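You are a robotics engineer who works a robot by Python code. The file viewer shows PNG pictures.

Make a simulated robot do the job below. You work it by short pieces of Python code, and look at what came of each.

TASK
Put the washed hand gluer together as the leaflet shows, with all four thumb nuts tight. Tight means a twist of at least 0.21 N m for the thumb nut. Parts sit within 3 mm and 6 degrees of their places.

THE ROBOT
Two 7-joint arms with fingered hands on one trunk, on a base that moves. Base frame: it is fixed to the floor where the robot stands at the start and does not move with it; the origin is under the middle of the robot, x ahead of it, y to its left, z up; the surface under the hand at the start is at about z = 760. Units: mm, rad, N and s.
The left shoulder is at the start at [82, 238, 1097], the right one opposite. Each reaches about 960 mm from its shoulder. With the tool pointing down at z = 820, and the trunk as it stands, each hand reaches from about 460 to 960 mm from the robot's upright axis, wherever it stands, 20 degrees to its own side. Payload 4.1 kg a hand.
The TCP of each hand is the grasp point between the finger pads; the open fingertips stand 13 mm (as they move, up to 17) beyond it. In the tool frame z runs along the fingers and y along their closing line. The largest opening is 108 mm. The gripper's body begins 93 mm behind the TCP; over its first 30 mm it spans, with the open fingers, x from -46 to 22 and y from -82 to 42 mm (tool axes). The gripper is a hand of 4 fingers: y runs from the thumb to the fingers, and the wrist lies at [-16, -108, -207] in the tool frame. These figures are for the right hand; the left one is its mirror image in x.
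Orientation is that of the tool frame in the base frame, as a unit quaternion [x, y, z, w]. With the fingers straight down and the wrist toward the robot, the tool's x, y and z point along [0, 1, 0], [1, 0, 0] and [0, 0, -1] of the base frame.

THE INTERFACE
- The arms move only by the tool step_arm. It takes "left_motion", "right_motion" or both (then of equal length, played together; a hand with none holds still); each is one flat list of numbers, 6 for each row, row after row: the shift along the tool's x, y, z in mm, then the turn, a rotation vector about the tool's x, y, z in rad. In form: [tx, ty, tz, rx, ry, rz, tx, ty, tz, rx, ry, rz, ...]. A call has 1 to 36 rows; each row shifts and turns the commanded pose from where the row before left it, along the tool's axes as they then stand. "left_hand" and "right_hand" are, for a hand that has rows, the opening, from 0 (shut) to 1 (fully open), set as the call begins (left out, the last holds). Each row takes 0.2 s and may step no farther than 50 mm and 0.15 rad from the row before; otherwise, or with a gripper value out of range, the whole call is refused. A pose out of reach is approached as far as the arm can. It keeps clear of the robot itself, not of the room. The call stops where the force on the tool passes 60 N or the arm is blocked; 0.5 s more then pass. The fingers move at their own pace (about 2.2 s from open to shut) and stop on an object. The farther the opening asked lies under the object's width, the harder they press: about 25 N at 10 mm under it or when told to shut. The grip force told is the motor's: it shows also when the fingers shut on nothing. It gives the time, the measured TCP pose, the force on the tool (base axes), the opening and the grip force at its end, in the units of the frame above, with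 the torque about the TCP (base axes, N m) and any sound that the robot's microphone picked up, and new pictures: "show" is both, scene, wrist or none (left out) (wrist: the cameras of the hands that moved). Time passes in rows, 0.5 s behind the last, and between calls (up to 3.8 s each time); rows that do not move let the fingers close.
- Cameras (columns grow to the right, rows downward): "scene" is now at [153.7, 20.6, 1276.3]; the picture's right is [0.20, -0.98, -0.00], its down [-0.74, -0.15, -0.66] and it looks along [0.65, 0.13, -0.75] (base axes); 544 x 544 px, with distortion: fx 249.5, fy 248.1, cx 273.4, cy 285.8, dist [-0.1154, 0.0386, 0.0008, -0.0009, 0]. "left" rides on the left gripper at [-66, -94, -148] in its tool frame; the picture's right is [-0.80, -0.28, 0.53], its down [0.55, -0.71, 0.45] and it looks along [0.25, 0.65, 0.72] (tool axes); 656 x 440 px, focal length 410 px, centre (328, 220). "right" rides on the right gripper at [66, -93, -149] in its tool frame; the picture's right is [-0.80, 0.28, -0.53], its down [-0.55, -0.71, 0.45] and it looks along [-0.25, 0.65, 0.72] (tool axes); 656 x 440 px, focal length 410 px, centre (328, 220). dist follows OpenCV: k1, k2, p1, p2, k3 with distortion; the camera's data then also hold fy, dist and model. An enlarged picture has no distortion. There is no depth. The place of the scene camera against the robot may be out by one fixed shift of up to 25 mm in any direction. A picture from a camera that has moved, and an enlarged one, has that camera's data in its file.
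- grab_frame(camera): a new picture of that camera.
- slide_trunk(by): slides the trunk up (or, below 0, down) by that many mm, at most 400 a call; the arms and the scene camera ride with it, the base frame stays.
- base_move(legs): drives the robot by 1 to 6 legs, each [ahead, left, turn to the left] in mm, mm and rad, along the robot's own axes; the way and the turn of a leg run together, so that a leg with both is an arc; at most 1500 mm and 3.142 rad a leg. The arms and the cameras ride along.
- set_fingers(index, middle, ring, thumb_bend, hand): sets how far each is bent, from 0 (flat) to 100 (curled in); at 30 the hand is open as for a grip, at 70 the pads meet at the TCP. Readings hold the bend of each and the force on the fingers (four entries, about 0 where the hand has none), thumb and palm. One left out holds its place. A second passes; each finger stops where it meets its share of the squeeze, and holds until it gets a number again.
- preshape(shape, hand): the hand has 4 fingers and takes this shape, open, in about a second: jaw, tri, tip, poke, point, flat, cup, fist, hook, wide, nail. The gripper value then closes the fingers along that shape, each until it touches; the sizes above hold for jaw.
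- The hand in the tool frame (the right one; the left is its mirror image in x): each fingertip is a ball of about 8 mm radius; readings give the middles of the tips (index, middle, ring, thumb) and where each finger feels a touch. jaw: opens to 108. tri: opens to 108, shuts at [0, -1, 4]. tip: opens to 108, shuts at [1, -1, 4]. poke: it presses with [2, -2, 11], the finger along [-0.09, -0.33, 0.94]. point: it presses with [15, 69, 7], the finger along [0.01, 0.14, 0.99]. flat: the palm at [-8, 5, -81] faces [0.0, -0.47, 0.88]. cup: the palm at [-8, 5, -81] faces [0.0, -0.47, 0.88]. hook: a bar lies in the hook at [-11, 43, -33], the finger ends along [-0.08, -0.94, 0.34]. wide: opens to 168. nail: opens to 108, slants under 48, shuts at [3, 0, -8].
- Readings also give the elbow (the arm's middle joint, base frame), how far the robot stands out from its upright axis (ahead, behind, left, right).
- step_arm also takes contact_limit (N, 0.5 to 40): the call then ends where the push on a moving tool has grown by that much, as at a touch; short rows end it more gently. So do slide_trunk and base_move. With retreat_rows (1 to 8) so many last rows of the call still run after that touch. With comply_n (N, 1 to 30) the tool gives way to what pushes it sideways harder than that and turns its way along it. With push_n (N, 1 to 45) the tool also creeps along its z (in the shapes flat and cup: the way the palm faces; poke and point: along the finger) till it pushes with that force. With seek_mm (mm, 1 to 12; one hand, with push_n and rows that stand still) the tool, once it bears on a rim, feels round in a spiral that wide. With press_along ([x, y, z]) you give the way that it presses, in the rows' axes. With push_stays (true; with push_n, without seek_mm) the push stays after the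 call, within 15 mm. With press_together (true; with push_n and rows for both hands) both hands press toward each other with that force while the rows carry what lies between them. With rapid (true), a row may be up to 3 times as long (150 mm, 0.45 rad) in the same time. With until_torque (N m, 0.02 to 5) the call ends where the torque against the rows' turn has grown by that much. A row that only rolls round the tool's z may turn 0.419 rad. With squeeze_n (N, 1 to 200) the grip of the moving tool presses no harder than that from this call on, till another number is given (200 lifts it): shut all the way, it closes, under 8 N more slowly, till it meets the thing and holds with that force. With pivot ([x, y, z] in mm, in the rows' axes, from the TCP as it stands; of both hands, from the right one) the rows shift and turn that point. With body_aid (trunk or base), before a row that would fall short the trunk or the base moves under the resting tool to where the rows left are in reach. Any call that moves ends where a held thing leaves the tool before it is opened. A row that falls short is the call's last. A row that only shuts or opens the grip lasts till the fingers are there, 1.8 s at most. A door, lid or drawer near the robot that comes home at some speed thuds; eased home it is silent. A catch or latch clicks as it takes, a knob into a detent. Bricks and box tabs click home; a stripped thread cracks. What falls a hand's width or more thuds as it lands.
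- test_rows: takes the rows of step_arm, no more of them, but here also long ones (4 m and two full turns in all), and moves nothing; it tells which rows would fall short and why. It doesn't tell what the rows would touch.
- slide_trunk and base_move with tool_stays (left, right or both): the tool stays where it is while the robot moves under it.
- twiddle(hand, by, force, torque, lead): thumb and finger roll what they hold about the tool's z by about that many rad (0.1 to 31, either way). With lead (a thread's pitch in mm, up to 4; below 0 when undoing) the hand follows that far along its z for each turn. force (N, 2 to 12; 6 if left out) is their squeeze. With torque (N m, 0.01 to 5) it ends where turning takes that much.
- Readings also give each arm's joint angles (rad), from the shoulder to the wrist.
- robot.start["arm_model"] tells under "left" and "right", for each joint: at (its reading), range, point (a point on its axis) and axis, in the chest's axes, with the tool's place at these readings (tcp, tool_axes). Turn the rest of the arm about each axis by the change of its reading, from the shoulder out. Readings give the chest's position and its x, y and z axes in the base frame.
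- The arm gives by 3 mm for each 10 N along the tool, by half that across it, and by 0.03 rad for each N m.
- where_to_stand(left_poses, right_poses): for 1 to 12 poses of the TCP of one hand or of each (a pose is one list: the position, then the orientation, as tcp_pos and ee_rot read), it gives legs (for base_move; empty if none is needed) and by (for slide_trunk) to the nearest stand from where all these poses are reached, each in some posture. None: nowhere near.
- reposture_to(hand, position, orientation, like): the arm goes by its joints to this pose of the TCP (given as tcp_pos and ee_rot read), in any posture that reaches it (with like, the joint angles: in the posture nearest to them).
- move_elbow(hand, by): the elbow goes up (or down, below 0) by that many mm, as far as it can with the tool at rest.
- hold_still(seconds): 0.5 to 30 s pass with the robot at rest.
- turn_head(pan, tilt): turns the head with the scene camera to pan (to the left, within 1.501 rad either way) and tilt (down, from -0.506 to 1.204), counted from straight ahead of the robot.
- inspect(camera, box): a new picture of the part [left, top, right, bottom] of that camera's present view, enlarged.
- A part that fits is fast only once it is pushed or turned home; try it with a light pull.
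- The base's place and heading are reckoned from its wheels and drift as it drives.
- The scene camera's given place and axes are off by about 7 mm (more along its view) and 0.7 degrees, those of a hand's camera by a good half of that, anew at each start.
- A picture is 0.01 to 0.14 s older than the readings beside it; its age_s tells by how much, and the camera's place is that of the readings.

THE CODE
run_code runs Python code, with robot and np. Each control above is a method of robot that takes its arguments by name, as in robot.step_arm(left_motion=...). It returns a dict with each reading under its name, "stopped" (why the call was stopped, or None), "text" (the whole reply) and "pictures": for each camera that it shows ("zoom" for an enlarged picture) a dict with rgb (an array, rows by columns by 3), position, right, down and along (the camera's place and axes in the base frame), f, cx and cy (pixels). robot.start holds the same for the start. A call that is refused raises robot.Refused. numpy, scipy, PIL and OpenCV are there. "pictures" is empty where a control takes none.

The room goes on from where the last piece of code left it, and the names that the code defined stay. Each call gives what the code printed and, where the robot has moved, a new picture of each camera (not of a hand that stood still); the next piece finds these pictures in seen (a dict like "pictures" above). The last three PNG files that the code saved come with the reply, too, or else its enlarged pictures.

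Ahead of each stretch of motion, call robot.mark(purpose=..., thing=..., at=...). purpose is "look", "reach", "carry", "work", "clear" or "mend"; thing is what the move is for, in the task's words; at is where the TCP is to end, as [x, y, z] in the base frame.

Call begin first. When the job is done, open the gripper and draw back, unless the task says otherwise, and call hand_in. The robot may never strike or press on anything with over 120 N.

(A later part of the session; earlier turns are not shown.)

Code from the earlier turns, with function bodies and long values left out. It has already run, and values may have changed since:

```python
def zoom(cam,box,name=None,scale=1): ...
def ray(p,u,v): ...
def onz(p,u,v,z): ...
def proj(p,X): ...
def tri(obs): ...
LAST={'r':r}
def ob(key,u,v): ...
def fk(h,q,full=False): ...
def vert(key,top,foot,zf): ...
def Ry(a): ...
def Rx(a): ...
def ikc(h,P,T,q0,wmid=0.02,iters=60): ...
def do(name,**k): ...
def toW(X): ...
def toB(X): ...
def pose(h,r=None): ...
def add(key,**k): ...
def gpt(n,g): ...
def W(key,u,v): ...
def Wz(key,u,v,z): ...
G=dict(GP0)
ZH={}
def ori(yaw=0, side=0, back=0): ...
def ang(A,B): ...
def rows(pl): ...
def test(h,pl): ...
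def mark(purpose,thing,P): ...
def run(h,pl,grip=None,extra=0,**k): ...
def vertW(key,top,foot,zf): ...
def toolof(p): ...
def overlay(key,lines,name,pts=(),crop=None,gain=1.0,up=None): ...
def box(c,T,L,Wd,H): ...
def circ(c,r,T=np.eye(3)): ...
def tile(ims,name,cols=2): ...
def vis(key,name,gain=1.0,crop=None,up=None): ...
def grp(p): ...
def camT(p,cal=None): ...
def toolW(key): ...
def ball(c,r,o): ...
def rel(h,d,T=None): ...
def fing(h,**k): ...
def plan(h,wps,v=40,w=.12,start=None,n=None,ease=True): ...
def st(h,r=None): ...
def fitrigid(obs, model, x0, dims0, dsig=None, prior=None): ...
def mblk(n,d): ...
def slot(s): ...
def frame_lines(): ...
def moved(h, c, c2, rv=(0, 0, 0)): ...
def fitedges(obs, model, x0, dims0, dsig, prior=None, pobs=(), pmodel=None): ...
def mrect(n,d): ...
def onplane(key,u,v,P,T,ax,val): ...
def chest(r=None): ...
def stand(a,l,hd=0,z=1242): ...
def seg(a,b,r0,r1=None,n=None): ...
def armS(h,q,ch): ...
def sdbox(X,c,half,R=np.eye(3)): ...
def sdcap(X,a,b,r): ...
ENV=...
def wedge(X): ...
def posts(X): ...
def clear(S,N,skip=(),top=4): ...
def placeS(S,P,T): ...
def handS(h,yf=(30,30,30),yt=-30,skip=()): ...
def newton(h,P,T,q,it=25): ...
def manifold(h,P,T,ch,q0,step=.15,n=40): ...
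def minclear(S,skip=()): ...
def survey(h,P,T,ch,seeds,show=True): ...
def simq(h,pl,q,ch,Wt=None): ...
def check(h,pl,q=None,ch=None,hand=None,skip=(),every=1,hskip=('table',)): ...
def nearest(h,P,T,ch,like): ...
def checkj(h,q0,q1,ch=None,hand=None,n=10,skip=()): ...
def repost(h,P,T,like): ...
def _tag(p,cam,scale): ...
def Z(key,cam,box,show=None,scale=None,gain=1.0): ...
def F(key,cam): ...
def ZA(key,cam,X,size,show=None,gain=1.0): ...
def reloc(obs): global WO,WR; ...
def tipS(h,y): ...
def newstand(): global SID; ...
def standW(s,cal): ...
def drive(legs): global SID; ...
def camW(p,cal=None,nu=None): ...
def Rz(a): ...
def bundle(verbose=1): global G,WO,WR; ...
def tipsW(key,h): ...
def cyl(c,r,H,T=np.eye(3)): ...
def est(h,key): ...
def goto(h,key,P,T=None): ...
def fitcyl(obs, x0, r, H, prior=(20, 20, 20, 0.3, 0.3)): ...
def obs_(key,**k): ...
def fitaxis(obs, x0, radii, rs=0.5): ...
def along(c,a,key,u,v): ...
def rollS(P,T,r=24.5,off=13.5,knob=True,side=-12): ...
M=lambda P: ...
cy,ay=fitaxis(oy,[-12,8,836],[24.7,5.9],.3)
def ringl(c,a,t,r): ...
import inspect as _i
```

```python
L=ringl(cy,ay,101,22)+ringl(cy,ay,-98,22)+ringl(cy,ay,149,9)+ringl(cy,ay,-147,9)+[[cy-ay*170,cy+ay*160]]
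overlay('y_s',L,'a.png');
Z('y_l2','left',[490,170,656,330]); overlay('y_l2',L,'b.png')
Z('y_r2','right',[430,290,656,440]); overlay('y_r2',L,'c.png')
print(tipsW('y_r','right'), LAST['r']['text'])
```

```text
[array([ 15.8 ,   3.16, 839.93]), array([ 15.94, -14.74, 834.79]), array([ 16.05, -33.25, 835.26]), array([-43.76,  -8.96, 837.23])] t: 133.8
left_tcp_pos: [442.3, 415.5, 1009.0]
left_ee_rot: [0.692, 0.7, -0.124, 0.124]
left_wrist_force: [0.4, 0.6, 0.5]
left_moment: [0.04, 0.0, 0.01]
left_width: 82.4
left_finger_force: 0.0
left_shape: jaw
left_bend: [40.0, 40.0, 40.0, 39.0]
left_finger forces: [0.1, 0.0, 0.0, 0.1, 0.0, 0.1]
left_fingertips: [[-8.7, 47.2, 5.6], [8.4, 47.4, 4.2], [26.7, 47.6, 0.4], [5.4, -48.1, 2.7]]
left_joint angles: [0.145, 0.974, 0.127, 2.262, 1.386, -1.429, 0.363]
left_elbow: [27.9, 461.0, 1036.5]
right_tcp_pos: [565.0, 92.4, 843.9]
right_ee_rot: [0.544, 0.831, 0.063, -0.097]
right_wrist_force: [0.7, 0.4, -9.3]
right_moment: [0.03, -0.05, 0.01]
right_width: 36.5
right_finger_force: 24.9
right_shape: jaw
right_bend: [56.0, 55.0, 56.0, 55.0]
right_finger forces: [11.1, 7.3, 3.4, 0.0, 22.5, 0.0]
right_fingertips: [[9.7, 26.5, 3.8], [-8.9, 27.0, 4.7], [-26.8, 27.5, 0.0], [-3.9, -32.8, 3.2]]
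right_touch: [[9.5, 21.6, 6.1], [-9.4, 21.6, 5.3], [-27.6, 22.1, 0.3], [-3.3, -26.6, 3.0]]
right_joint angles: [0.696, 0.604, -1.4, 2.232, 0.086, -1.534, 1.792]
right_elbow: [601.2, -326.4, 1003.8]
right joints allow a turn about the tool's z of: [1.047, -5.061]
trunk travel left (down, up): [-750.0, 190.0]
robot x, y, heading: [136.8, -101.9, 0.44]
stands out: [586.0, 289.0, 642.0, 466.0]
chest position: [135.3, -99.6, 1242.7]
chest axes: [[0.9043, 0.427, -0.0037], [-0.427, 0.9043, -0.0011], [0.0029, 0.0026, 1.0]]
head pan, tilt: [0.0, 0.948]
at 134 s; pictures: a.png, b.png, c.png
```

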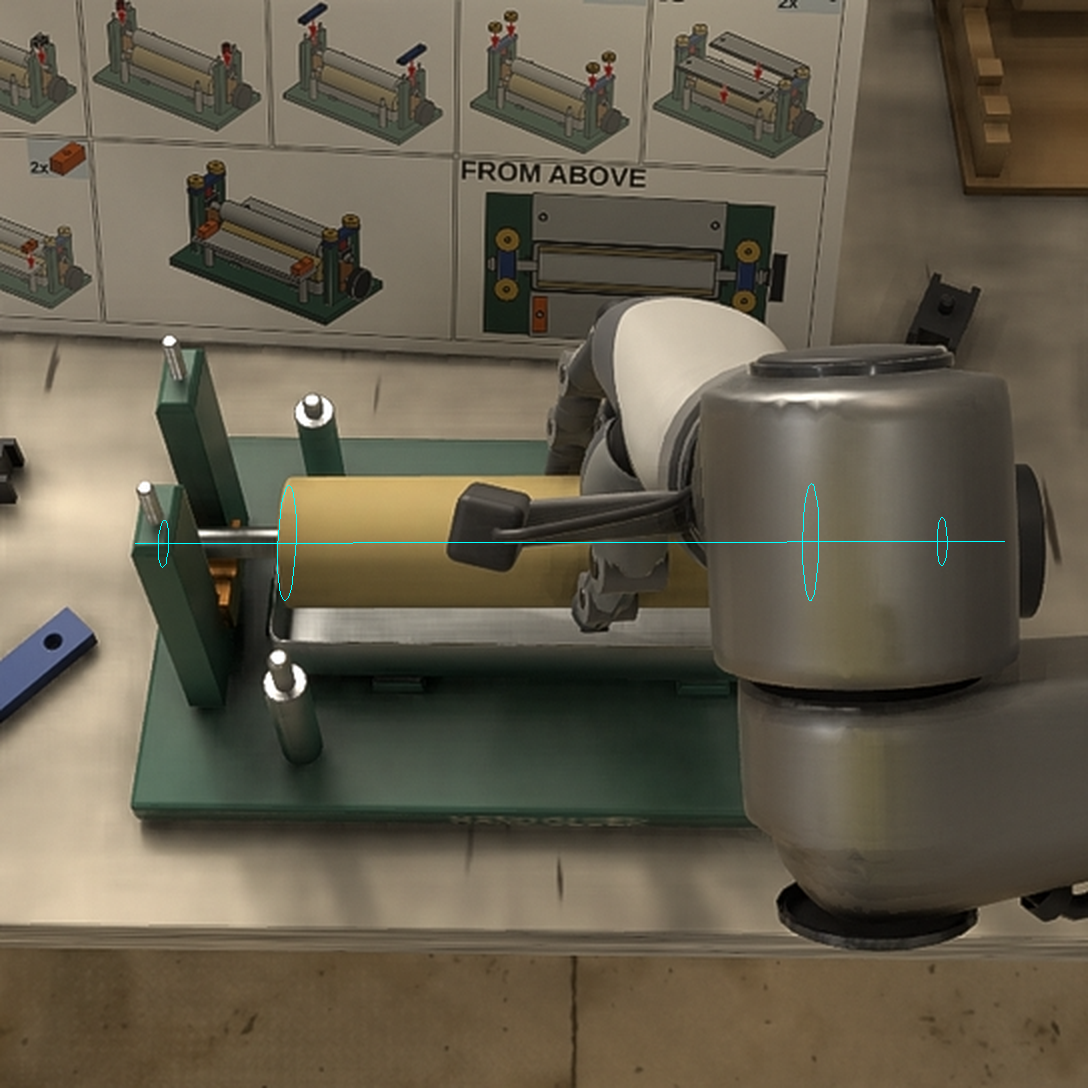

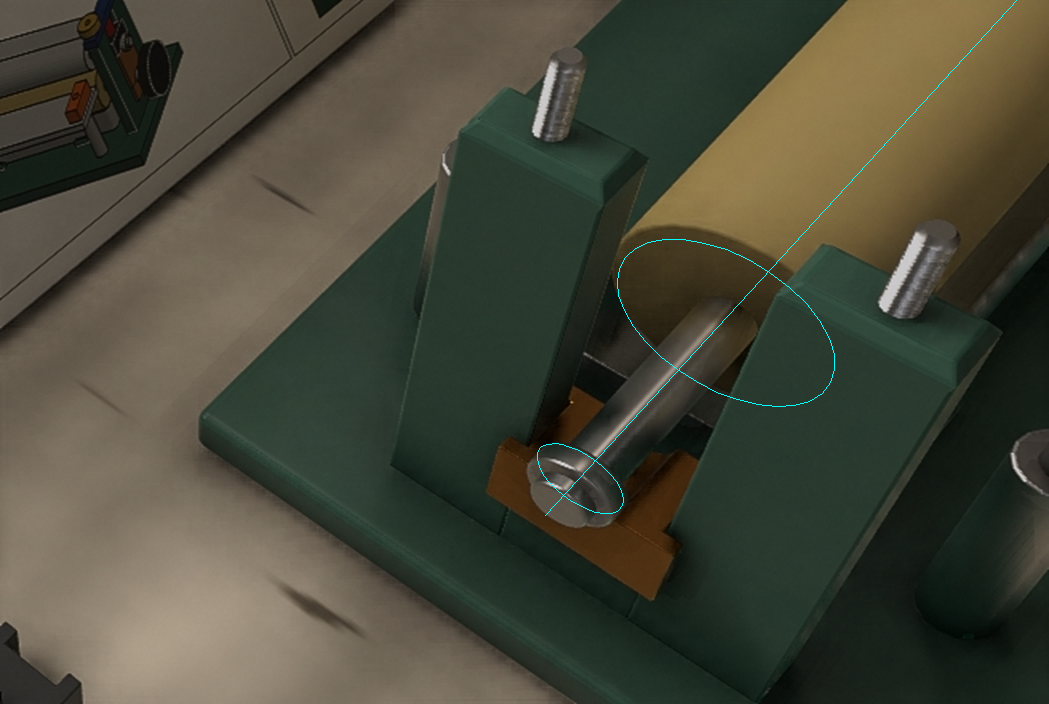

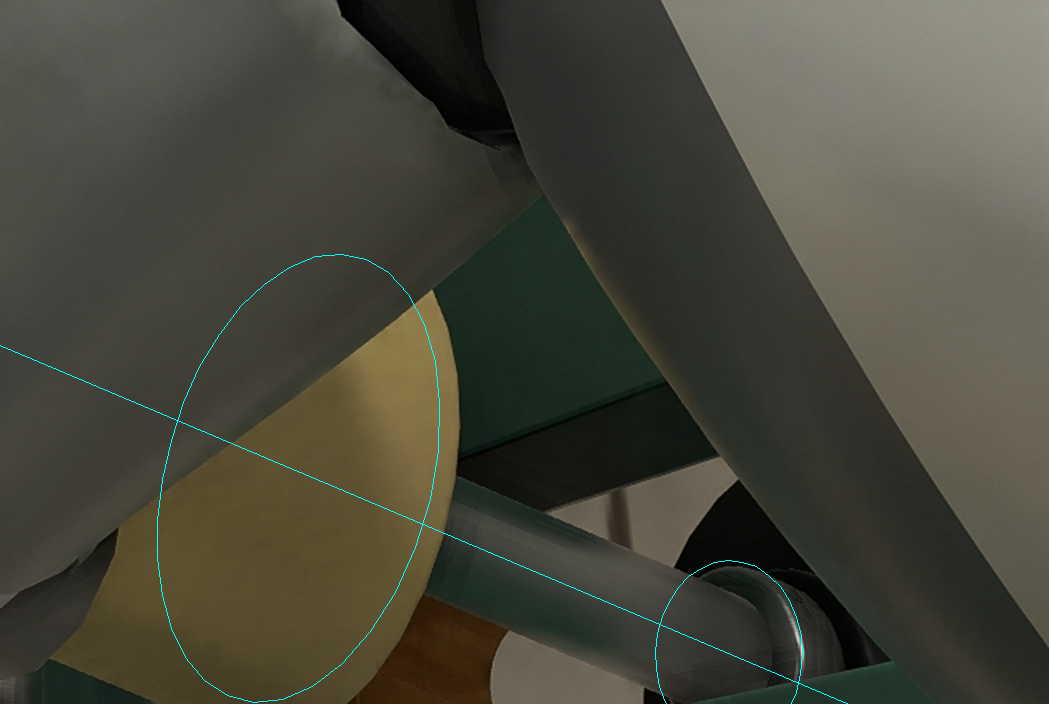

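```python
h='right';c0=cy+ay*1.2
P1,T1=moved(h,c0,[G['gx'],G['gy'],827],(2.7,0,.6))
P2=P1+[0,0,-15]
mark('carry','yellow roller',P2)
pl=plan(h,[(P1,T1),(P2,None)],v=4,w=.025,ease=False)
print(len(pl));r=run(h,pl,contact_limit=4,extra=0)
print(r['right_wrist_force'],r['right_moment'])
ZA('y_s','scene',[-12,8,830],150,'a.png')
Z('y_l2','left',[490,170,656,330],'b.png')
Z('y_r2','right',[430,290,656,440],'c.png')
```

```text
7
STOPPED: stopped in row 6 (right hand): the force on the tool changed by as much as was asked; the commanded pose now lies on the row's line, as far along as the tool got
right t 135.8 P [ -9.4   -7.67 823.4 ] F [ 0.12  0.5  -9.  ] M [-0.01 -0.04 -0.02] w 36.6 grip 25.0 ff [11.1, 7.6, 3.6, 0.1, 22.8, 0.0]
   q [0.649, 0.628, -1.401, 2.194, 0.042, -1.422, 1.801] elbow [-167.24 -416.6   995.8 ] chest z 1242.7
   right_touch [[8.5, 20.9, 5.1], [-9.4, 21.4, 4.7], [-27.0, 21.8, -0.4], [-3.2, -28.2, 3.2]]
   err [0.46 1.21 1.55] rot deg [ 0.03  0.18 -0.25]
    ["right joints allow a turn about the tool's z of: [0.698, -5.411]", "stopped in row 6 (right hand): the force on the tool changed by as much as was asked; the commanded pose now lies on the row's line, as far along as the tool got"]
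[-0.1, 0.5, -9.0] [0.01, -0.04, -0.02]
at 136 s; pictures: scene, right, a.png, b.png, c.png
```

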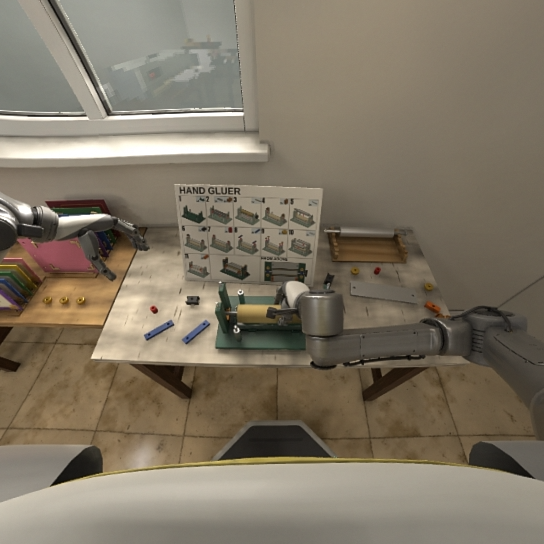

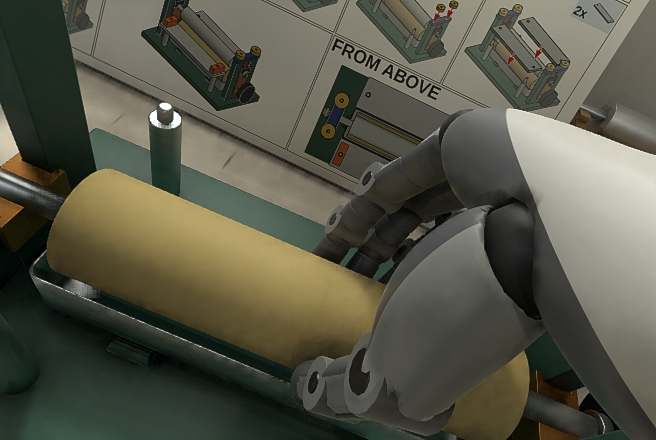

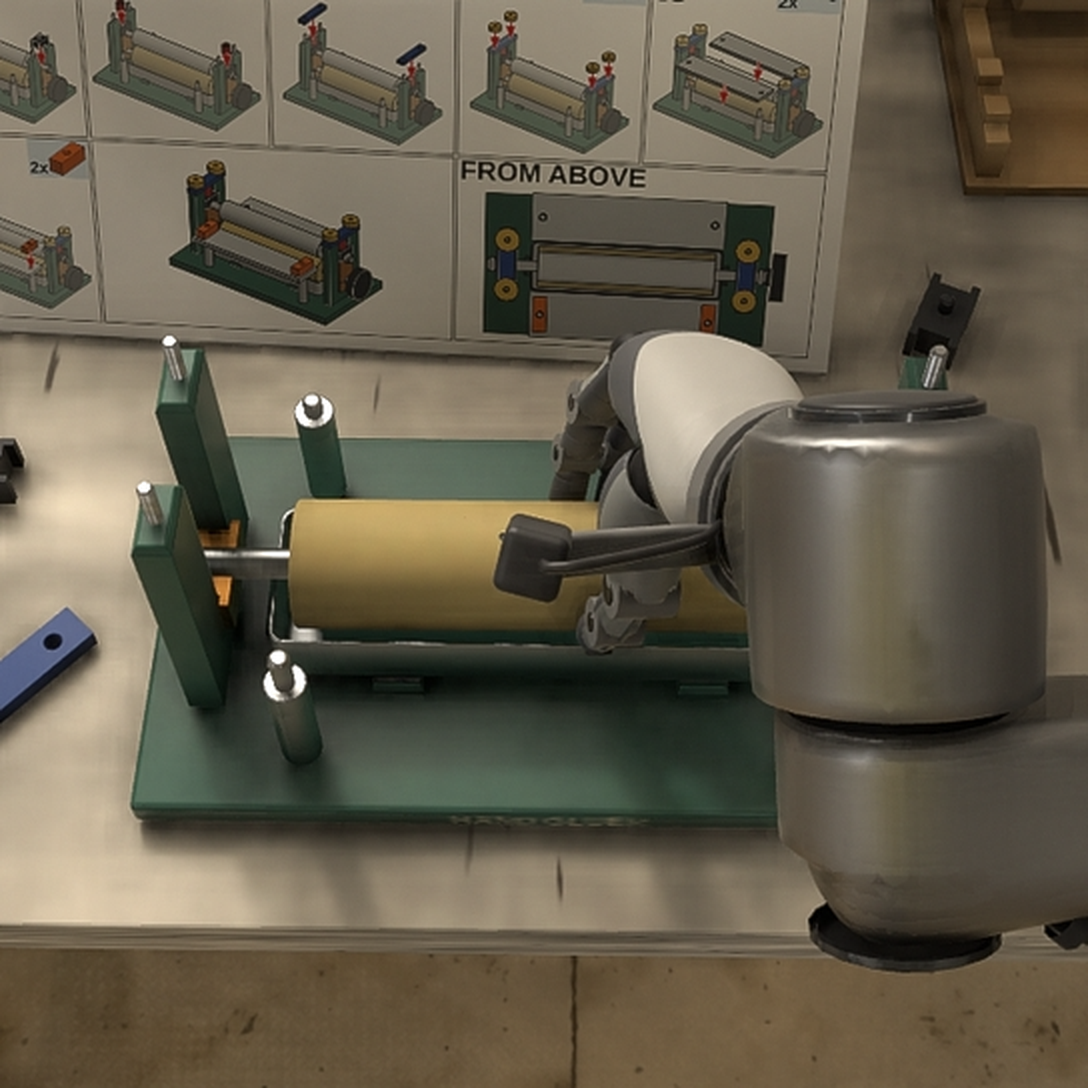

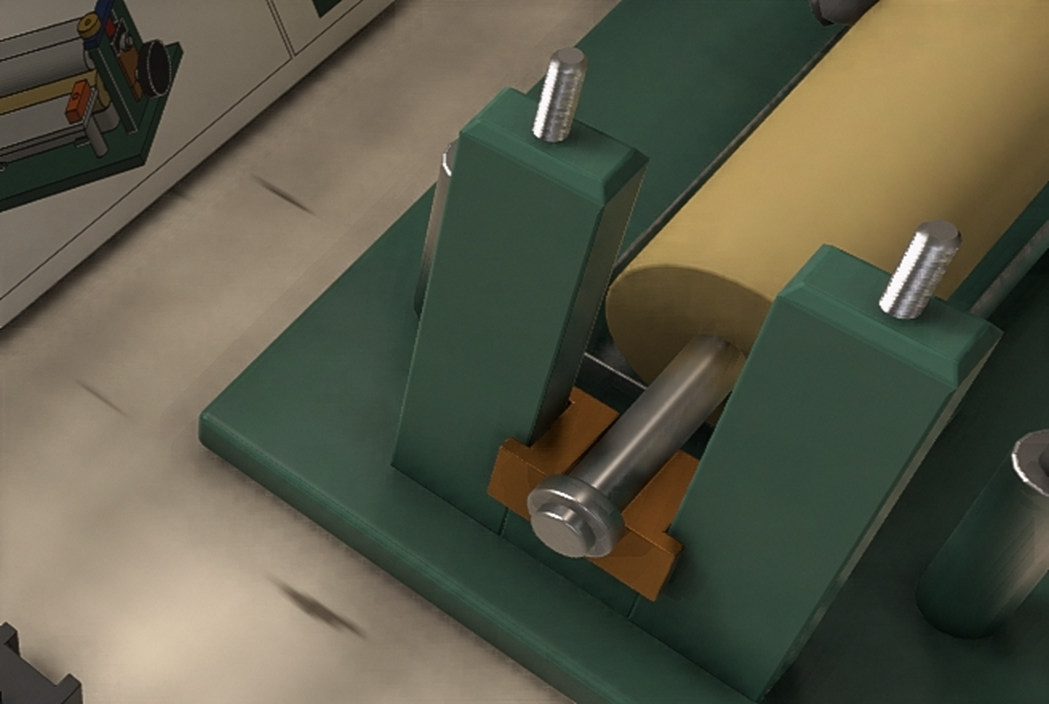

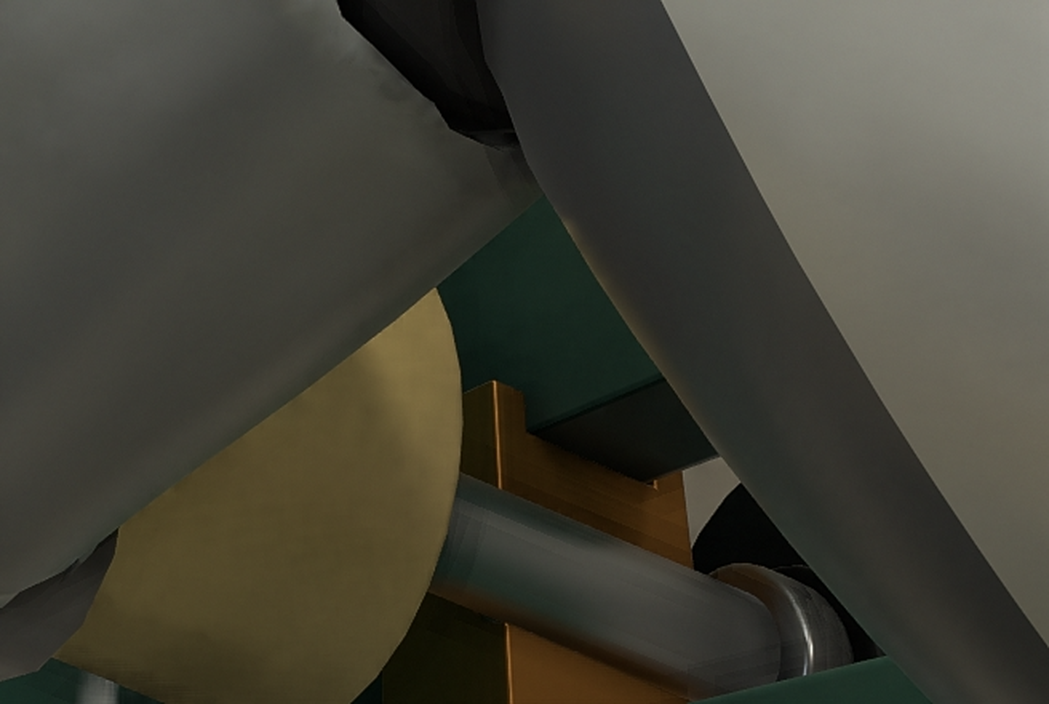

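```python
ENV['yellow']=lambda X:np.minimum(sdcap(X,(G['gx'],G['gy']+80,814),(G['gx'],G['gy']-80,814),24),sdcap(X,(G['gx'],G['gy']+155,814),(G['gx'],G['gy']-160,814),6))
h='right';p,T=pose(h)
Th=ori(-18,-8)
pl=plan(h,[(p+[0,8,40],None,20),(p+[0,10,95],ori(-3,-10),30),(p+[0,-70,150],ori(-6,-8)),((-20,-300,950),ori(-12,-8)),((-21,-470,880),Th),((-21,-484,850),Th,20)],v=45)
test(h,pl);Q=check(h,pl,hand=handS(h,(42,42,42),-42))
```

```text
20 rows: right hand would fall short: row 8, 9, 10 (row 8: joint 4, 6 at its end (1 is at the shoulder); short by 11.0 mm and 0.0 rad; another posture of the arm reaches the last pose; with body_aid the robot looks for a place from which the rows are in reach)
right fingertips at the last pose, as now bent (base frame): [[781.0, -333.0, 846.0], [784.0, -351.0, 842.0], [787.0, -370.0, 845.0], [724.0, -353.0, 845.0]]
0 [ -9.  -8. 823.] [ 0.65  0.63 -1.4   2.19  0.04 -1.42  1.8 ] lim4 0.32 el [-168. -414.  995.] (95, 'wrist', 'posts') (7, 'thumb', 'yellow') 
1 [ -9.  -5. 832.] [ 0.66  0.62 -1.39  2.21  0.06 -1.45  1.8 ] lim4 0.30 el [-164. -411.  997.] (102, 'wrist', 'posts') (9, 'thumb', 'yellow') 
2 [ -9.  -2. 848.] [ 0.68  0.62 -1.38  2.24  0.09 -1.49  1.8 ] lim4 0.27 el [-156. -407. 1002.] (109, 'fore', 'posts') (17, 'thumb', 'yellow') 
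3 [ -9.   1. 867.] [ 0.71  0.61 -1.36  2.28  0.13 -1.55  1.8 ] lim4 0.24 el [-147. -402. 1008.] (117, 'fore', 'posts') (31, 'thumb', 'yellow') 
4 [ -9.   2. 894.] [ 0.77  0.58 -1.34  2.32  0.2  -1.68  1.8 ] lim4 0.19 el [-128. -387. 1018.] (126, 'fore', 'posts') (54, 'ring', 'yellow') 
5 [ -9.   2. 924.] [ 0.83  0.54 -1.3   2.36  0.27 -1.82  1.8 ] lim4 0.15 el [-110. -369. 1030.] (136, 'fore', 'posts') (80, 'thumb', 'yellow') 
6 [ -9. -23. 952.] [ 0.85  0.59 -1.24  2.44  0.34 -1.89  1.8 ] lim4 0.08 el [-106. -384. 1044.] (160, 'fore', 'posts') (72, 'ring', 'posts') 
7 [ -9. -61. 971.] [ 0.84  0.68 -1.18  2.52  0.4  -1.9   1.78] lim4 -0.00 el [-115. -417. 1059.] (189, 'fore', 'posts') (54, 'ring', 'posts') 
8 [ -10. -104.  973.] [ 0.79  0.8  -1.13  2.57  0.41 -1.86  1.76] lim4 -0.06 el [-138. -459. 1070.] (211, 'fore', 'posts') (45, 'middle', 'posts') 
9 [ -12. -148.  970.] [ 0.71  0.93 -1.08  2.61  0.41 -1.77  1.73] lim4 -0.10 el [-172. -502. 1083.] (219, 'wrist', 'posts') (44, 'thumb', 'posts') 
10 [ -15. -191.  966.] [ 0.63  1.07 -1.03  2.63  0.41 -1.66  1.7 ] lim4 -0.12 el [-212. -542. 1103.] (226, 'wrist', 'posts') (65, 'thumb', 'posts') 
11 [ -17. -234.  960.] [ 0.53  1.21 -0.96  2.63  0.4  -1.52  1.68] lim4 -0.12 el [-255. -576. 1130.] (238, 'wrist', 'posts') (99, 'thumb', 'posts') 
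12 [ -19. -276.  954.] [ 0.42  1.36 -0.9   2.61  0.4  -1.36  1.67] lim4 -0.10 el [-297. -601. 1164.] (254, 'wrist', 'posts') (137, 'thumb', 'posts') 
13 [ -20. -319.  946.] [ 0.3   1.49 -0.84  2.57  0.39 -1.19  1.68] lim4 -0.05 el [-333. -616. 1201.] (272, 'wrist', 'posts') (175, 'thumb', 'posts') 
14 [ -21. -361.  936.] [ 0.19  1.59 -0.8   2.5   0.36 -1.01  1.7 ] lim4 0.01 el [-359. -622. 1236.] (294, 'wrist', 'posts') (213, 'thumb', 'posts') 
15 [ -21. -402.  922.] [ 0.09  1.67 -0.77  2.41  0.31 -0.85  1.75] lim4 0.10 el [-375. -624. 1263.] (280, 'wrist', 'table') (230, 'index', 'rack') 
16 [ -21. -440.  904.] [ 0.01  1.71 -0.76  2.32  0.26 -0.73  1.79] lim4 0.20 el [-385. -624. 1273.] (262, 'wrist', 'table') (221, 'index', 'rack') 
17 [ -21. -464.  886.] [-0.03  1.7  -0.76  2.24  0.21 -0.66  1.81] lim4 0.27 el [-389. -624. 1269.] (244, 'wrist', 'table') (217, 'index', 'rack') 
18 [ -21. -476.  870.] [-0.05  1.67 -0.76  2.19  0.19 -0.63  1.81] lim4 0.32 el [-392. -625. 1258.] (228, 'wrist', 'table') (214, 'index', 'rack') 
19 [ -21. -482.  856.] [-0.06  1.64 -0.77  2.15  0.17 -0.62  1.8 ] lim4 0.36 el [-393. -625. 1246.] (214, 'wrist', 'table') (211, 'index', 'rack') 
20 [ -21. -484.  850.] [-0.06  1.62 -0.77  2.14  0.16 -0.61  1.8 ] lim4 0.38 el [-394. -625. 1240.] (208, 'wrist', 'table') (210, 'index', 'rack')
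at 136 s; pictures: scene
```

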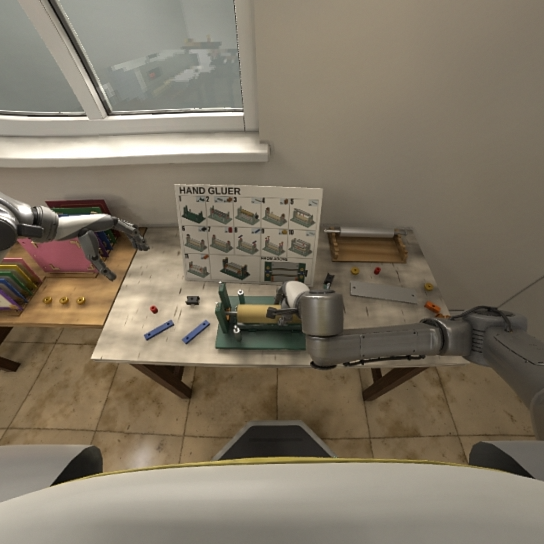

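```python
pl=plan(h,[(p+[0,8,40],None,20),(p+[15,6,85],ori(-3,-10),30),((65,-90,945),ori(-6,-5)),((85,-260,925),ori(-10,0)),((30,-420,885),ori(-16,3)),((-18,-484,850),ori(-18,5),25)],v=45)
test(h,pl);Q=check(h,pl,hand=handS(h,(42,42,42),-42))
```

```text
20 rows: every row is in reach
right fingertips at the last pose, as now bent (base frame): [[783.0, -333.0, 844.0], [787.0, -351.0, 844.0], [790.0, -369.0, 851.0], [726.0, -353.0, 845.0]]
0 [ -9.  -8. 823.] [ 0.65  0.63 -1.4   2.19  0.04 -1.42  1.8 ] lim4 0.32 el [-168. -414.  995.] (95, 'wrist', 'posts') (7, 'thumb', 'yellow') 
1 [ -9.  -5. 832.] [ 0.66  0.62 -1.39  2.21  0.06 -1.45  1.8 ] lim4 0.30 el [-164. -411.  997.] (102, 'wrist', 'posts') (9, 'thumb', 'yellow') 
2 [ -9.  -1. 848.] [ 0.69  0.61 -1.38  2.24  0.09 -1.49  1.8 ] lim4 0.27 el [-156. -407. 1002.] (109, 'fore', 'posts') (17, 'thumb', 'yellow') 
3 [ -9.   0. 868.] [ 0.72  0.61 -1.36  2.28  0.13 -1.55  1.79] lim4 0.23 el [-146. -402. 1008.] (117, 'fore', 'posts') (31, 'thumb', 'yellow') 
4 [ -2.  -1. 895.] [ 0.78  0.58 -1.33  2.31  0.21 -1.68  1.79] lim4 0.21 el [-125. -387. 1022.] (125, 'fore', 'posts') (51, 'thumb', 'yellow') 
5 [ 16.  -8. 919.] [ 0.84  0.57 -1.28  2.31  0.3  -1.76  1.77] lim4 0.21 el [-107. -379. 1040.] (132, 'fore', 'posts') (70, 'thumb', 'yellow') 
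6 [ 40. -38. 935.] [ 0.87  0.65 -1.22  2.31  0.38 -1.75  1.73] lim4 0.20 el [-104. -401. 1060.] (147, 'fore', 'posts') (73, 'ring', 'posts') 
7 [ 60. -76. 944.] [ 0.87  0.73 -1.17  2.31  0.43 -1.71  1.68] lim4 0.20 el [-111. -430. 1079.] (161, 'fore', 'posts') (49, 'thumb', 'posts') 
8 [  71. -119.  944.] [ 0.85  0.83 -1.14  2.32  0.46 -1.66  1.64] lim4 0.20 el [-127. -462. 1092.] (157, 'wrist', 'posts') (20, 'thumb', 'posts') 
9 [  78. -162.  940.] [ 0.81  0.93 -1.12  2.32  0.47 -1.6   1.6 ] lim4 0.19 el [-148. -493. 1104.] (155, 'wrist', 'posts') (31, 'thumb', 'posts') 
10 [  83. -206.  934.] [ 0.77  1.02 -1.09  2.31  0.48 -1.53  1.56] lim4 0.20 el [-172. -521. 1117.] (159, 'wrist', 'posts') (67, 'thumb', 'posts') 
11 [  85. -249.  927.] [ 0.72  1.11 -1.07  2.3   0.48 -1.45  1.53] lim4 0.21 el [-197. -545. 1132.] (167, 'wrist', 'posts') (106, 'thumb', 'posts') 
12 [  82. -293.  919.] [ 0.66  1.2  -1.05  2.29  0.48 -1.37  1.51] lim4 0.23 el [-224. -567. 1147.] (182, 'wrist', 'posts') (145, 'thumb', 'posts') 
13 [  70. -334.  910.] [ 0.59  1.3  -1.03  2.29  0.46 -1.29  1.51] lim4 0.23 el [-254. -586. 1163.] (202, 'wrist', 'posts') (165, 'ring', 'rack') 
14 [  53. -374.  900.] [ 0.51  1.38 -1.02  2.29  0.43 -1.21  1.53] lim4 0.23 el [-285. -601. 1181.] (226, 'wrist', 'posts') (161, 'middle', 'rack') 
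15 [  37. -407.  890.] [ 0.43  1.46 -1.01  2.28  0.39 -1.13  1.55] lim4 0.24 el [-309. -610. 1198.] (249, 'wrist', 'posts') (164, 'index', 'rack') 
16 [  25. -429.  881.] [ 0.38  1.5  -1.01  2.26  0.36 -1.07  1.58] lim4 0.25 el [-324. -615. 1208.] (245, 'wrist', 'table') (170, 'index', 'rack') 
17 [  12. -448.  872.] [ 0.33  1.54 -1.01  2.25  0.32 -1.02  1.6 ] lim4 0.26 el [-337. -618. 1217.] (236, 'wrist', 'table') (178, 'index', 'rack') 
18 [  -2. -466.  862.] [ 0.27  1.57 -1.01  2.23  0.27 -0.97  1.63] lim4 0.28 el [-349. -621. 1225.] (226, 'wrist', 'table') (190, 'index', 'rack') 
19 [ -13. -478.  854.] [ 0.23  1.59 -1.01  2.22  0.23 -0.94  1.66] lim4 0.29 el [-357. -622. 1230.] (218, 'wrist', 'table') (200, 'index', 'rack') 
20 [ -18. -484.  850.] [ 0.21  1.59 -1.01  2.21  0.21 -0.93  1.68] lim4 0.30 el [-361. -622. 1232.] (215, 'wrist', 'table') (205, 'index', 'rack')
at 136 s; pictures: scene
```

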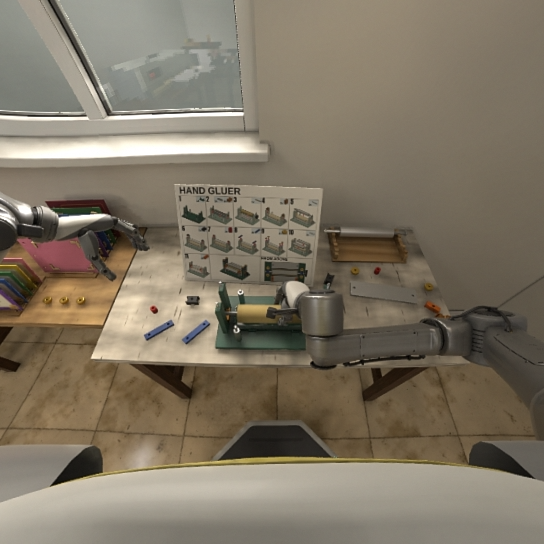

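```python
p,T=pose(h)
mark('clear','yellow roller',p+[15,6,85])
pl=plan(h,[(p+[0,7,40],None,20),(p+[12,6,85],ori(-3,-10),35)],v=35,start=(p+[0,0,-1.2],T),ease=False)
pl=[(p,T)]+[(p+[0,0,-1.2],T)]*3+pl[1:]
r=run(h,pl,grip=.6)
p,T=pose(h)
mark('reach','tall bearing block',(-18,-484,850))
pl=plan(h,[((62,-90,955),ori(-6,-5)),((85,-260,932),ori(-10,0)),((30,-420,887),ori(-16,3)),((-18,-484,850),ori(-18,5),25)],v=45)
r=run(h,pl,grip=.45)
ZA('y_s','scene',[-12,8,830],150,'a.png')
ZA('tR_r','right',[-20,-487,785],150,'b.png')
ZA('tR_s','scene',[-20,-487,785],70,'c.png')
```

```text
right t 137.7 P [ -0.38  -4.32 907.4 ] F [ 0.86 -0.28 -0.7 ] M [ 0.01  0.   -0.01] w 64.4 grip 0.0 ff [0.0, 0.0, 0.0, 0.0, 0.1, 0.0]
   q [0.806, 0.569, -1.312, 2.325, 0.237, -1.744, 1.78] elbow [-114.04 -382.92 1026.8 ] chest z 1242.8
   err [-2.98 -2.66 -1.  ] rot deg [ 0.23 -0.43  0.33]
    ["right joints allow a turn about the tool's z of: [0.349, -4.538]"]
right t 141.4 P [ -18.22 -482.45  850.8 ] F [-0.45  0.21  0.7 ] M [-0.    0.01  0.01] w 48.7 grip 0.1 ff [0.1, 0.0, 0.0, 0.0, 0.0, 0.0]
   q [0.19, 1.576, -0.979, 2.215, 0.218, -0.946, 1.656] elbow [-360.88 -622.06 1225.9 ] chest z 1243.4
   err [-0.22  1.55  0.8 ] rot deg [-0.09  0.08 -0.08]
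    ["right joints allow a turn about the tool's z of: [1.571, -0.873]"]
at 141 s; pictures: scene, right, a.png, b.png, c.png
```

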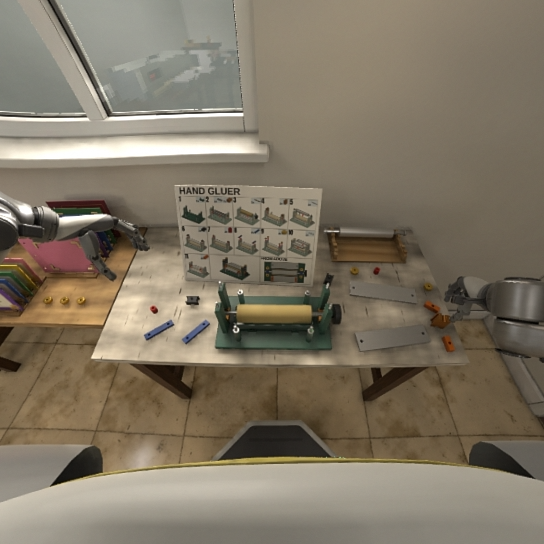

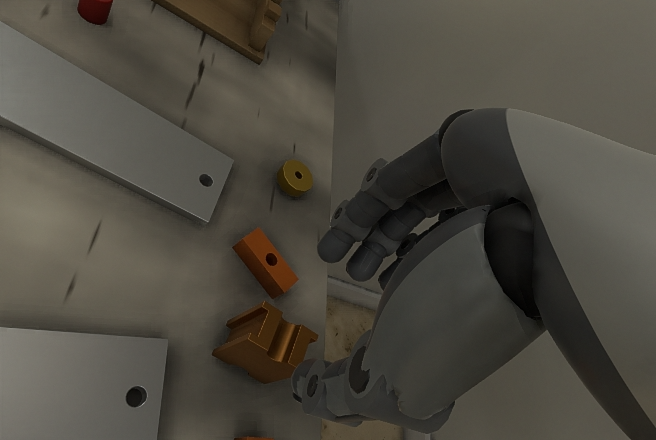

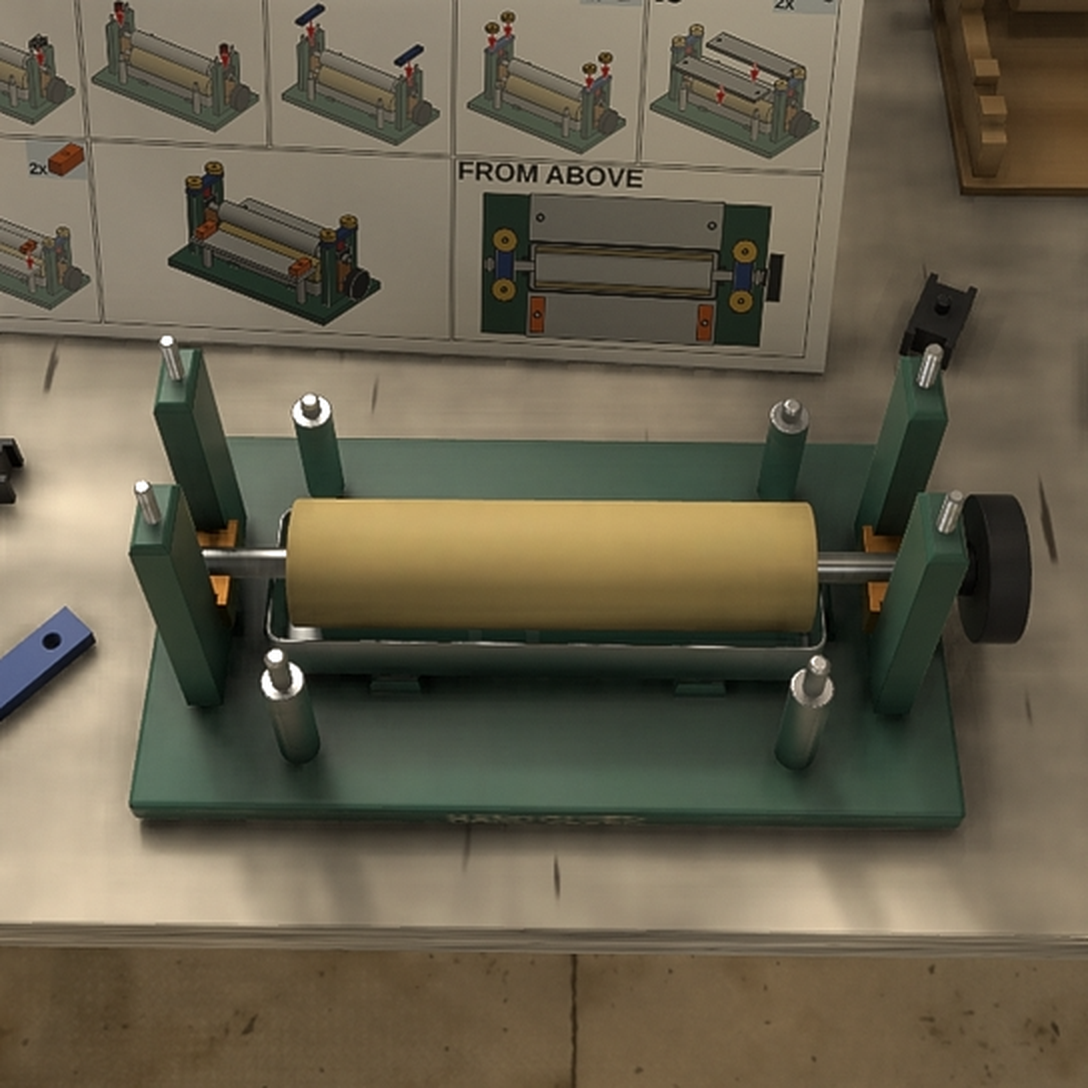

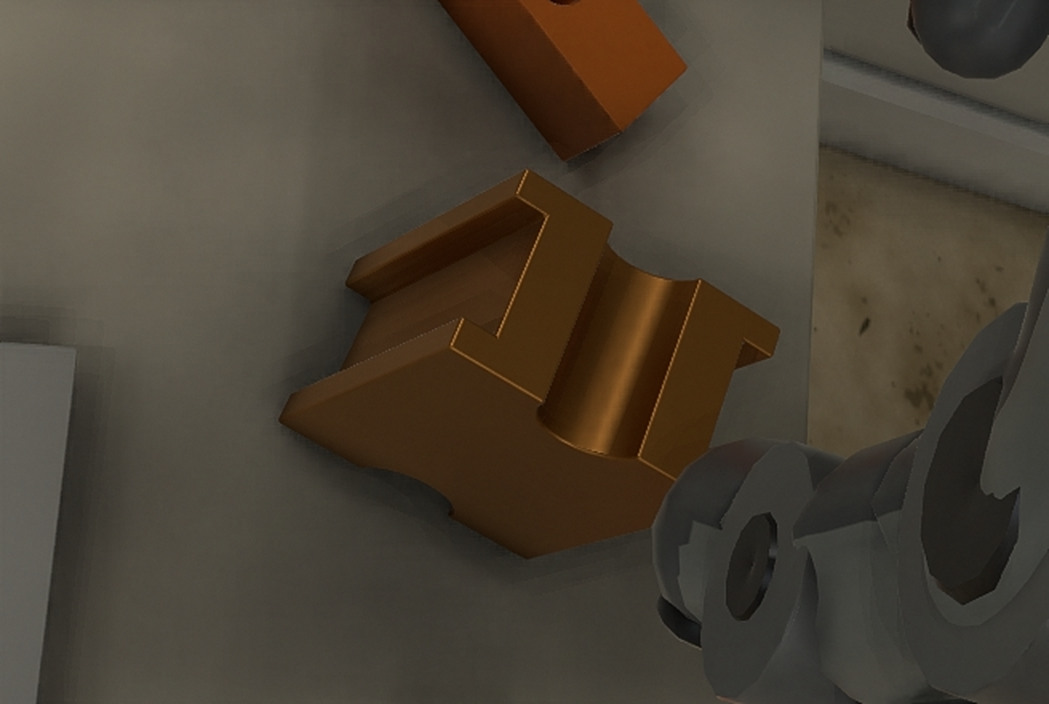

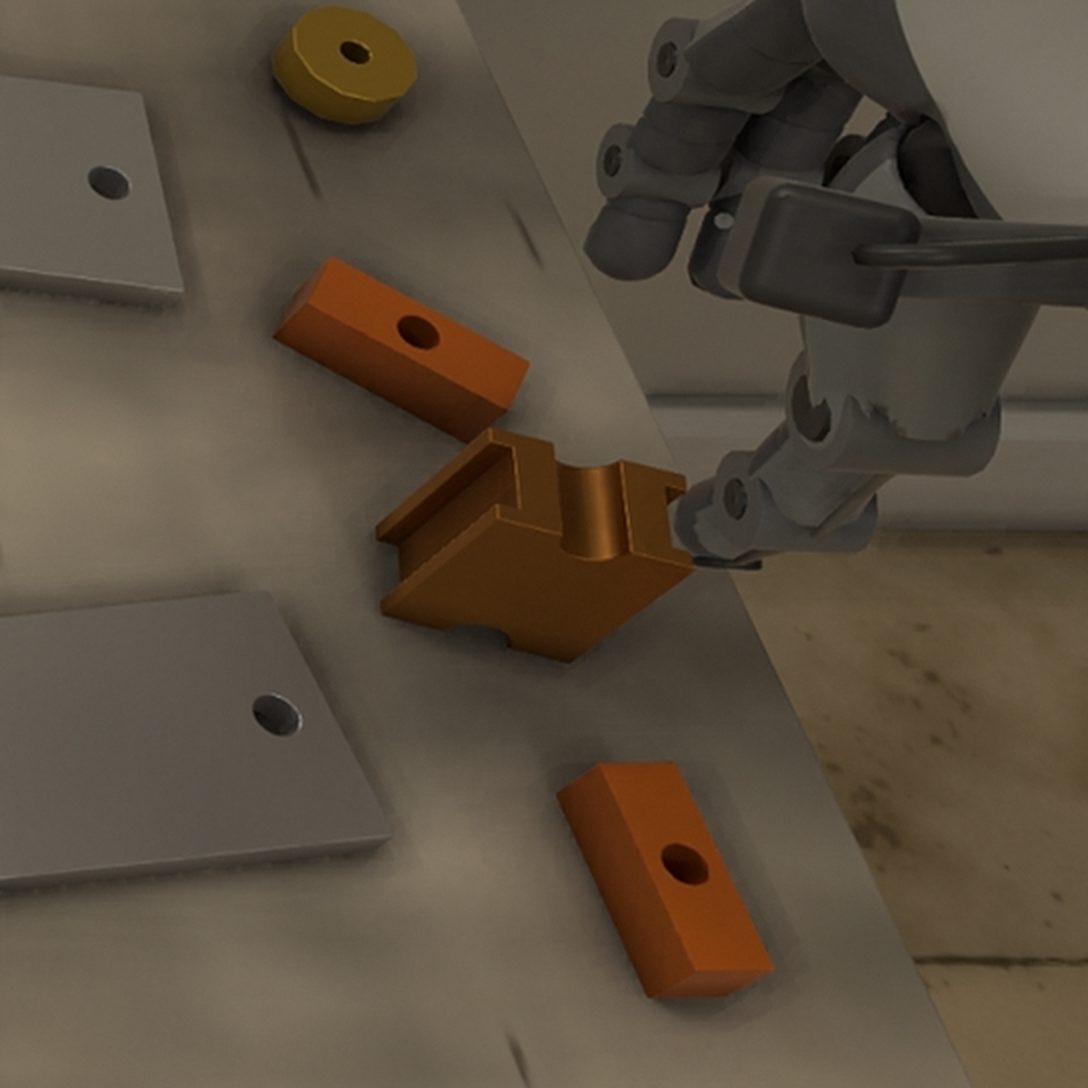

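```python
add('y_s',stud_LB=(167,341),stud_LF=(141,486),stud_RB=(933,351),stud_RF=(953,497),pin_LB=(310,401),pin_RB=(793,406),pin_LF=(274,655),pin_RF=(819,662))
add('tR_r',tRBLt=(527,170),tRFLt=(451,346),tRBRt=(779,329),tRFLb=(279,417),tRFRb=(528,558),tRBLb=(346,284))
add('tR_s',tRBLt=(490,429),tRFLt=(497,519),tRBRt=(685,475),tRFLb=(381,612),tRFRb=(571,662),tRBLb=(376,539),or1=(418,331),or2=(684,863),nut2=(354,51),p1b=(109,183),p2b=(277,714))
for n in('tRFLb','tRFRb','tRBLb'):ZH[n]=0
bundle(1)
o=obs_('tR_r',BLt=(527,170),FLt=(451,346),BRt=(779,329),FLb=(279,417),FRb=(528,558),BLb=(346,284))+obs_('tR_s',BLt=(490,429),FLt=(497,519),BRt=(685,475),FRt=(696,569),FLb=(381,612),FRb=(571,662),BLb=(376,539))
x=fitrigid(o,mblk,[-20,-487,760,0,0,-.3],[22.3,37.4,43],[.3,.3,3],[20,20,1,.003,.003,1]);xtR=x
print(pose('right')[0],toolW('tR_r')[0]); print(LAST['r']['right_fingertips'])
```

```text
d3 [-0.83  0.16 -3.44] +- [0.4  0.53 0.77]
{'gx': -12.8, 'gy': 7.7, 'gyaw': -0.0089, 'zb': 775.6, 'sz': 918.3} rms 0.26
pos [ -21.08 -487.94  759.17] rot deg [ -0.18   0.24 -16.66] dims [21.18 37.37 45.31] 
  sd [0.22 0.33 0.53] [0.15 0.15 0.27] res [0.64 0.08 0.39 0.82 0.12 1.72 0.41 0.52 0.44 0.79 1.06 0.45 1.34]
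[ -18.17 -482.47  850.8 ] [ -18.32 -484.37  850.37]
[[7.9, 30.7, 4.6], [-9.8, 31.8, 3.9], [-28.3, 33.3, 0.8], [-3.4, -32.5, 3.2]]
at 141 s; pictures: none, as the robot has not moved
```

```python
h='right';sR=slot('R');print(sR)
for sd in(-12,):
    Tg=ori(-16.7,sd);Ti=ori(89.5,sd);cg=np.array([-21.0,-487.6,795]);Pg=cg-Tg@[-1,0,4]
    pl=plan(h,[(Pg+[0,0,28],Tg,15),(Pg,Tg,12)],v=20);Q=check(h,pl,every=3)
    Pi=np.r_[sR,905+35]-Ti@[-1,0,4]
    pl2=plan(h,[(Pg+[0,0,40],Tg,25),((25,-400,905),ori(15,sd)),((25,-270,945),ori(65,sd)),(Pi+[0,-50,4],Ti),(Pi,Ti,15)],v=40,w=.14,start=(Pg,Tg))
    Q=check(h,pl2,q=Q[-1],every=2);test(h,pl+pl2[1:])
```

```text
[ -13.98 -127.33]
0 [ -18. -482.  851.] [ 0.19  1.58 -0.98  2.21  0.22 -0.95  1.66] lim4 0.30 el [-363. -624. 1225.] (215, 'wrist', 'table') (214, 'index', 'rack') 
3 [ -21. -487.  833.] [ 0.01  1.61 -0.88  2.08  0.09 -0.54  1.86] lim4 0.44 el [-388. -626. 1233.] (190, 'wrist', 'table') (216, 'index', 'rack') 
6 [ -21. -487.  803.] [-0.03  1.53 -0.86  1.98  0.02 -0.46  1.88] lim4 0.53 el [-395. -625. 1203.] (156, 'wrist', 'table') (209, 'index', 'rack') 
7 [ -21. -487.  799.] [-0.03  1.52 -0.86  1.98  0.02 -0.46  1.88] lim4 0.54 el [-395. -624. 1199.] (153, 'wrist', 'table') (208, 'index', 'rack') 
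0 [ -21. -487.  799.] [-0.03  1.52 -0.86  1.98  0.02 -0.46  1.88] lim4 0.54 el [-395. -624. 1199.] (153, 'wrist', 'table') (208, 'index', 'rack') 
2 [ -21. -487.  830.] [-0.03  1.6  -0.84  2.04  0.05 -0.46  1.9 ] lim4 0.47 el [-394. -627. 1231.] (184, 'wrist', 'table') (216, 'index', 'rack') 
4 [  -5. -465.  873.] [ 0.15  1.7  -0.97  2.09  0.22 -0.32  1.67] lim4 0.43 el [-375. -625. 1271.] (228, 'wrist', 'table') (206, 'index', 'rack') 
6 [  23. -411.  900.] [ 0.58  1.69 -1.26  2.16  0.66 -0.31  1.15] lim4 0.36 el [-335. -619. 1282.] (266, 'wrist', 'table') (185, 'ring', 'rack') 
8 [  25. -370.  918.] [ 0.9   1.67 -1.48  2.2   1.15 -0.31  0.58] lim4 0.31 el [-306. -611. 1299.] (306, 'wrist', 'table') (195, 'ring', 'rack') 
10 [  25. -333.  933.] [ 1.08  1.61 -1.51  2.19  1.65 -0.42  0.02] lim4 0.32 el [-276. -602. 1305.] (313, 'wrist', 'posts') (167, 'index', 'posts') 
12 [  25. -293.  943.] [ 1.13  1.52 -1.44  2.14  1.91 -0.59 -0.32] lim4 0.37 el [-242. -590. 1296.] (306, 'wrist', 'posts') (127, 'index', 'posts') 
14 [  16. -244.  946.] [ 1.16  1.4  -1.39  2.12  2.   -0.73 -0.5 ] lim4 0.39 el [-203. -572. 1282.] (284, 'wrist', 'posts') (79, 'index', 'posts') 
16 [ -13. -188.  948.] [ 1.2   1.29 -1.39  2.17  1.99 -0.81 -0.56] lim4 0.34 el [-167. -549. 1270.] (246, 'wrist', 'posts') (32, 'ring', 'posts') 
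18 [ -14. -157.  947.] [ 1.23  1.21 -1.4   2.17  1.95 -0.81 -0.51] lim4 0.34 el [-145. -532. 1264.] (227, 'wrist', 'posts') (16, 'ring', 'posts') 
20 [ -14. -132.  945.] [ 1.25  1.16 -1.42  2.18  1.9  -0.78 -0.44] lim4 0.34 el [-130. -518. 1259.] (212, 'wrist', 'posts') (24, 'ring', 'posts') 
21 [ -14. -127.  944.] [ 1.25  1.15 -1.42  2.18  1.89 -0.77 -0.42] lim4 0.34 el [-127. -515. 1258.] (210, 'wrist', 'posts') (28, 'ring', 'posts') 
28 rows: every row is in reach
right fingertips at the last pose, as now bent (base frame): [[592.0, 6.0, 941.0], [608.0, 14.0, 939.0], [625.0, 23.0, 939.0], [628.0, -47.0, 941.0]]
at 141 s; pictures: scene
```

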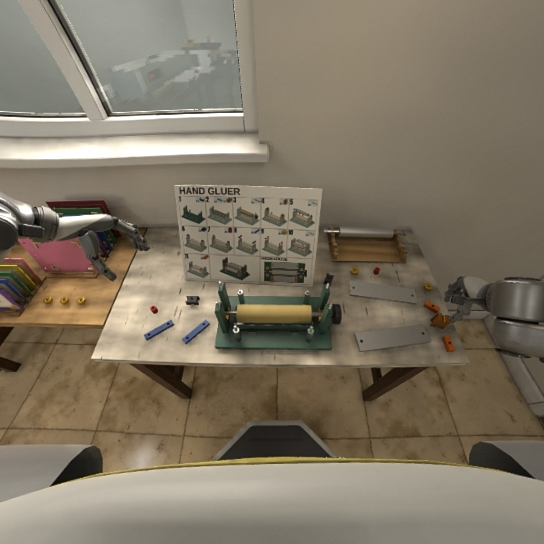

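```python
Pg2=goto(h,'tR_r',Pg)[0]
mark('reach','tall bearing block',Pg)
pl=plan(h,[(Pg2+[0,0,28],Tg,15),(Pg2,Tg,12)],v=20)
r=run(h,pl,grip=.38)
Z('tR_r2','right',[220,200,480,374],'a.png');print(tipsW('tR_r2',h))
```

```text
right t 143.3 P [ -19.85 -487.09  800.8 ] F [ 0.36 -0.17 -0.5 ] M [0.02 0.01 0.03] w 42.7 grip 0.0 ff [0.0, 0.0, 0.0, 0.0, 0.0, 0.1]
   q [-0.019, 1.524, -0.874, 1.977, 0.014, -0.457, 1.894] elbow [-389.66 -624.26 1204.1 ] chest z 1242.3
   err [ 1.03 -0.58  1.47] rot deg [ 0.31  0.23 -0.17]
    ["right joints allow a turn about the tool's z of: [2.094, -6.283]"]
[array([   9.08, -489.2 ,  796.58]), array([   4.55, -507.21,  791.96]), array([  -1.54, -523.16,  792.69]), array([ -47.81, -481.76,  795.67])]
at 143 s; pictures: scene, right, a.png
```

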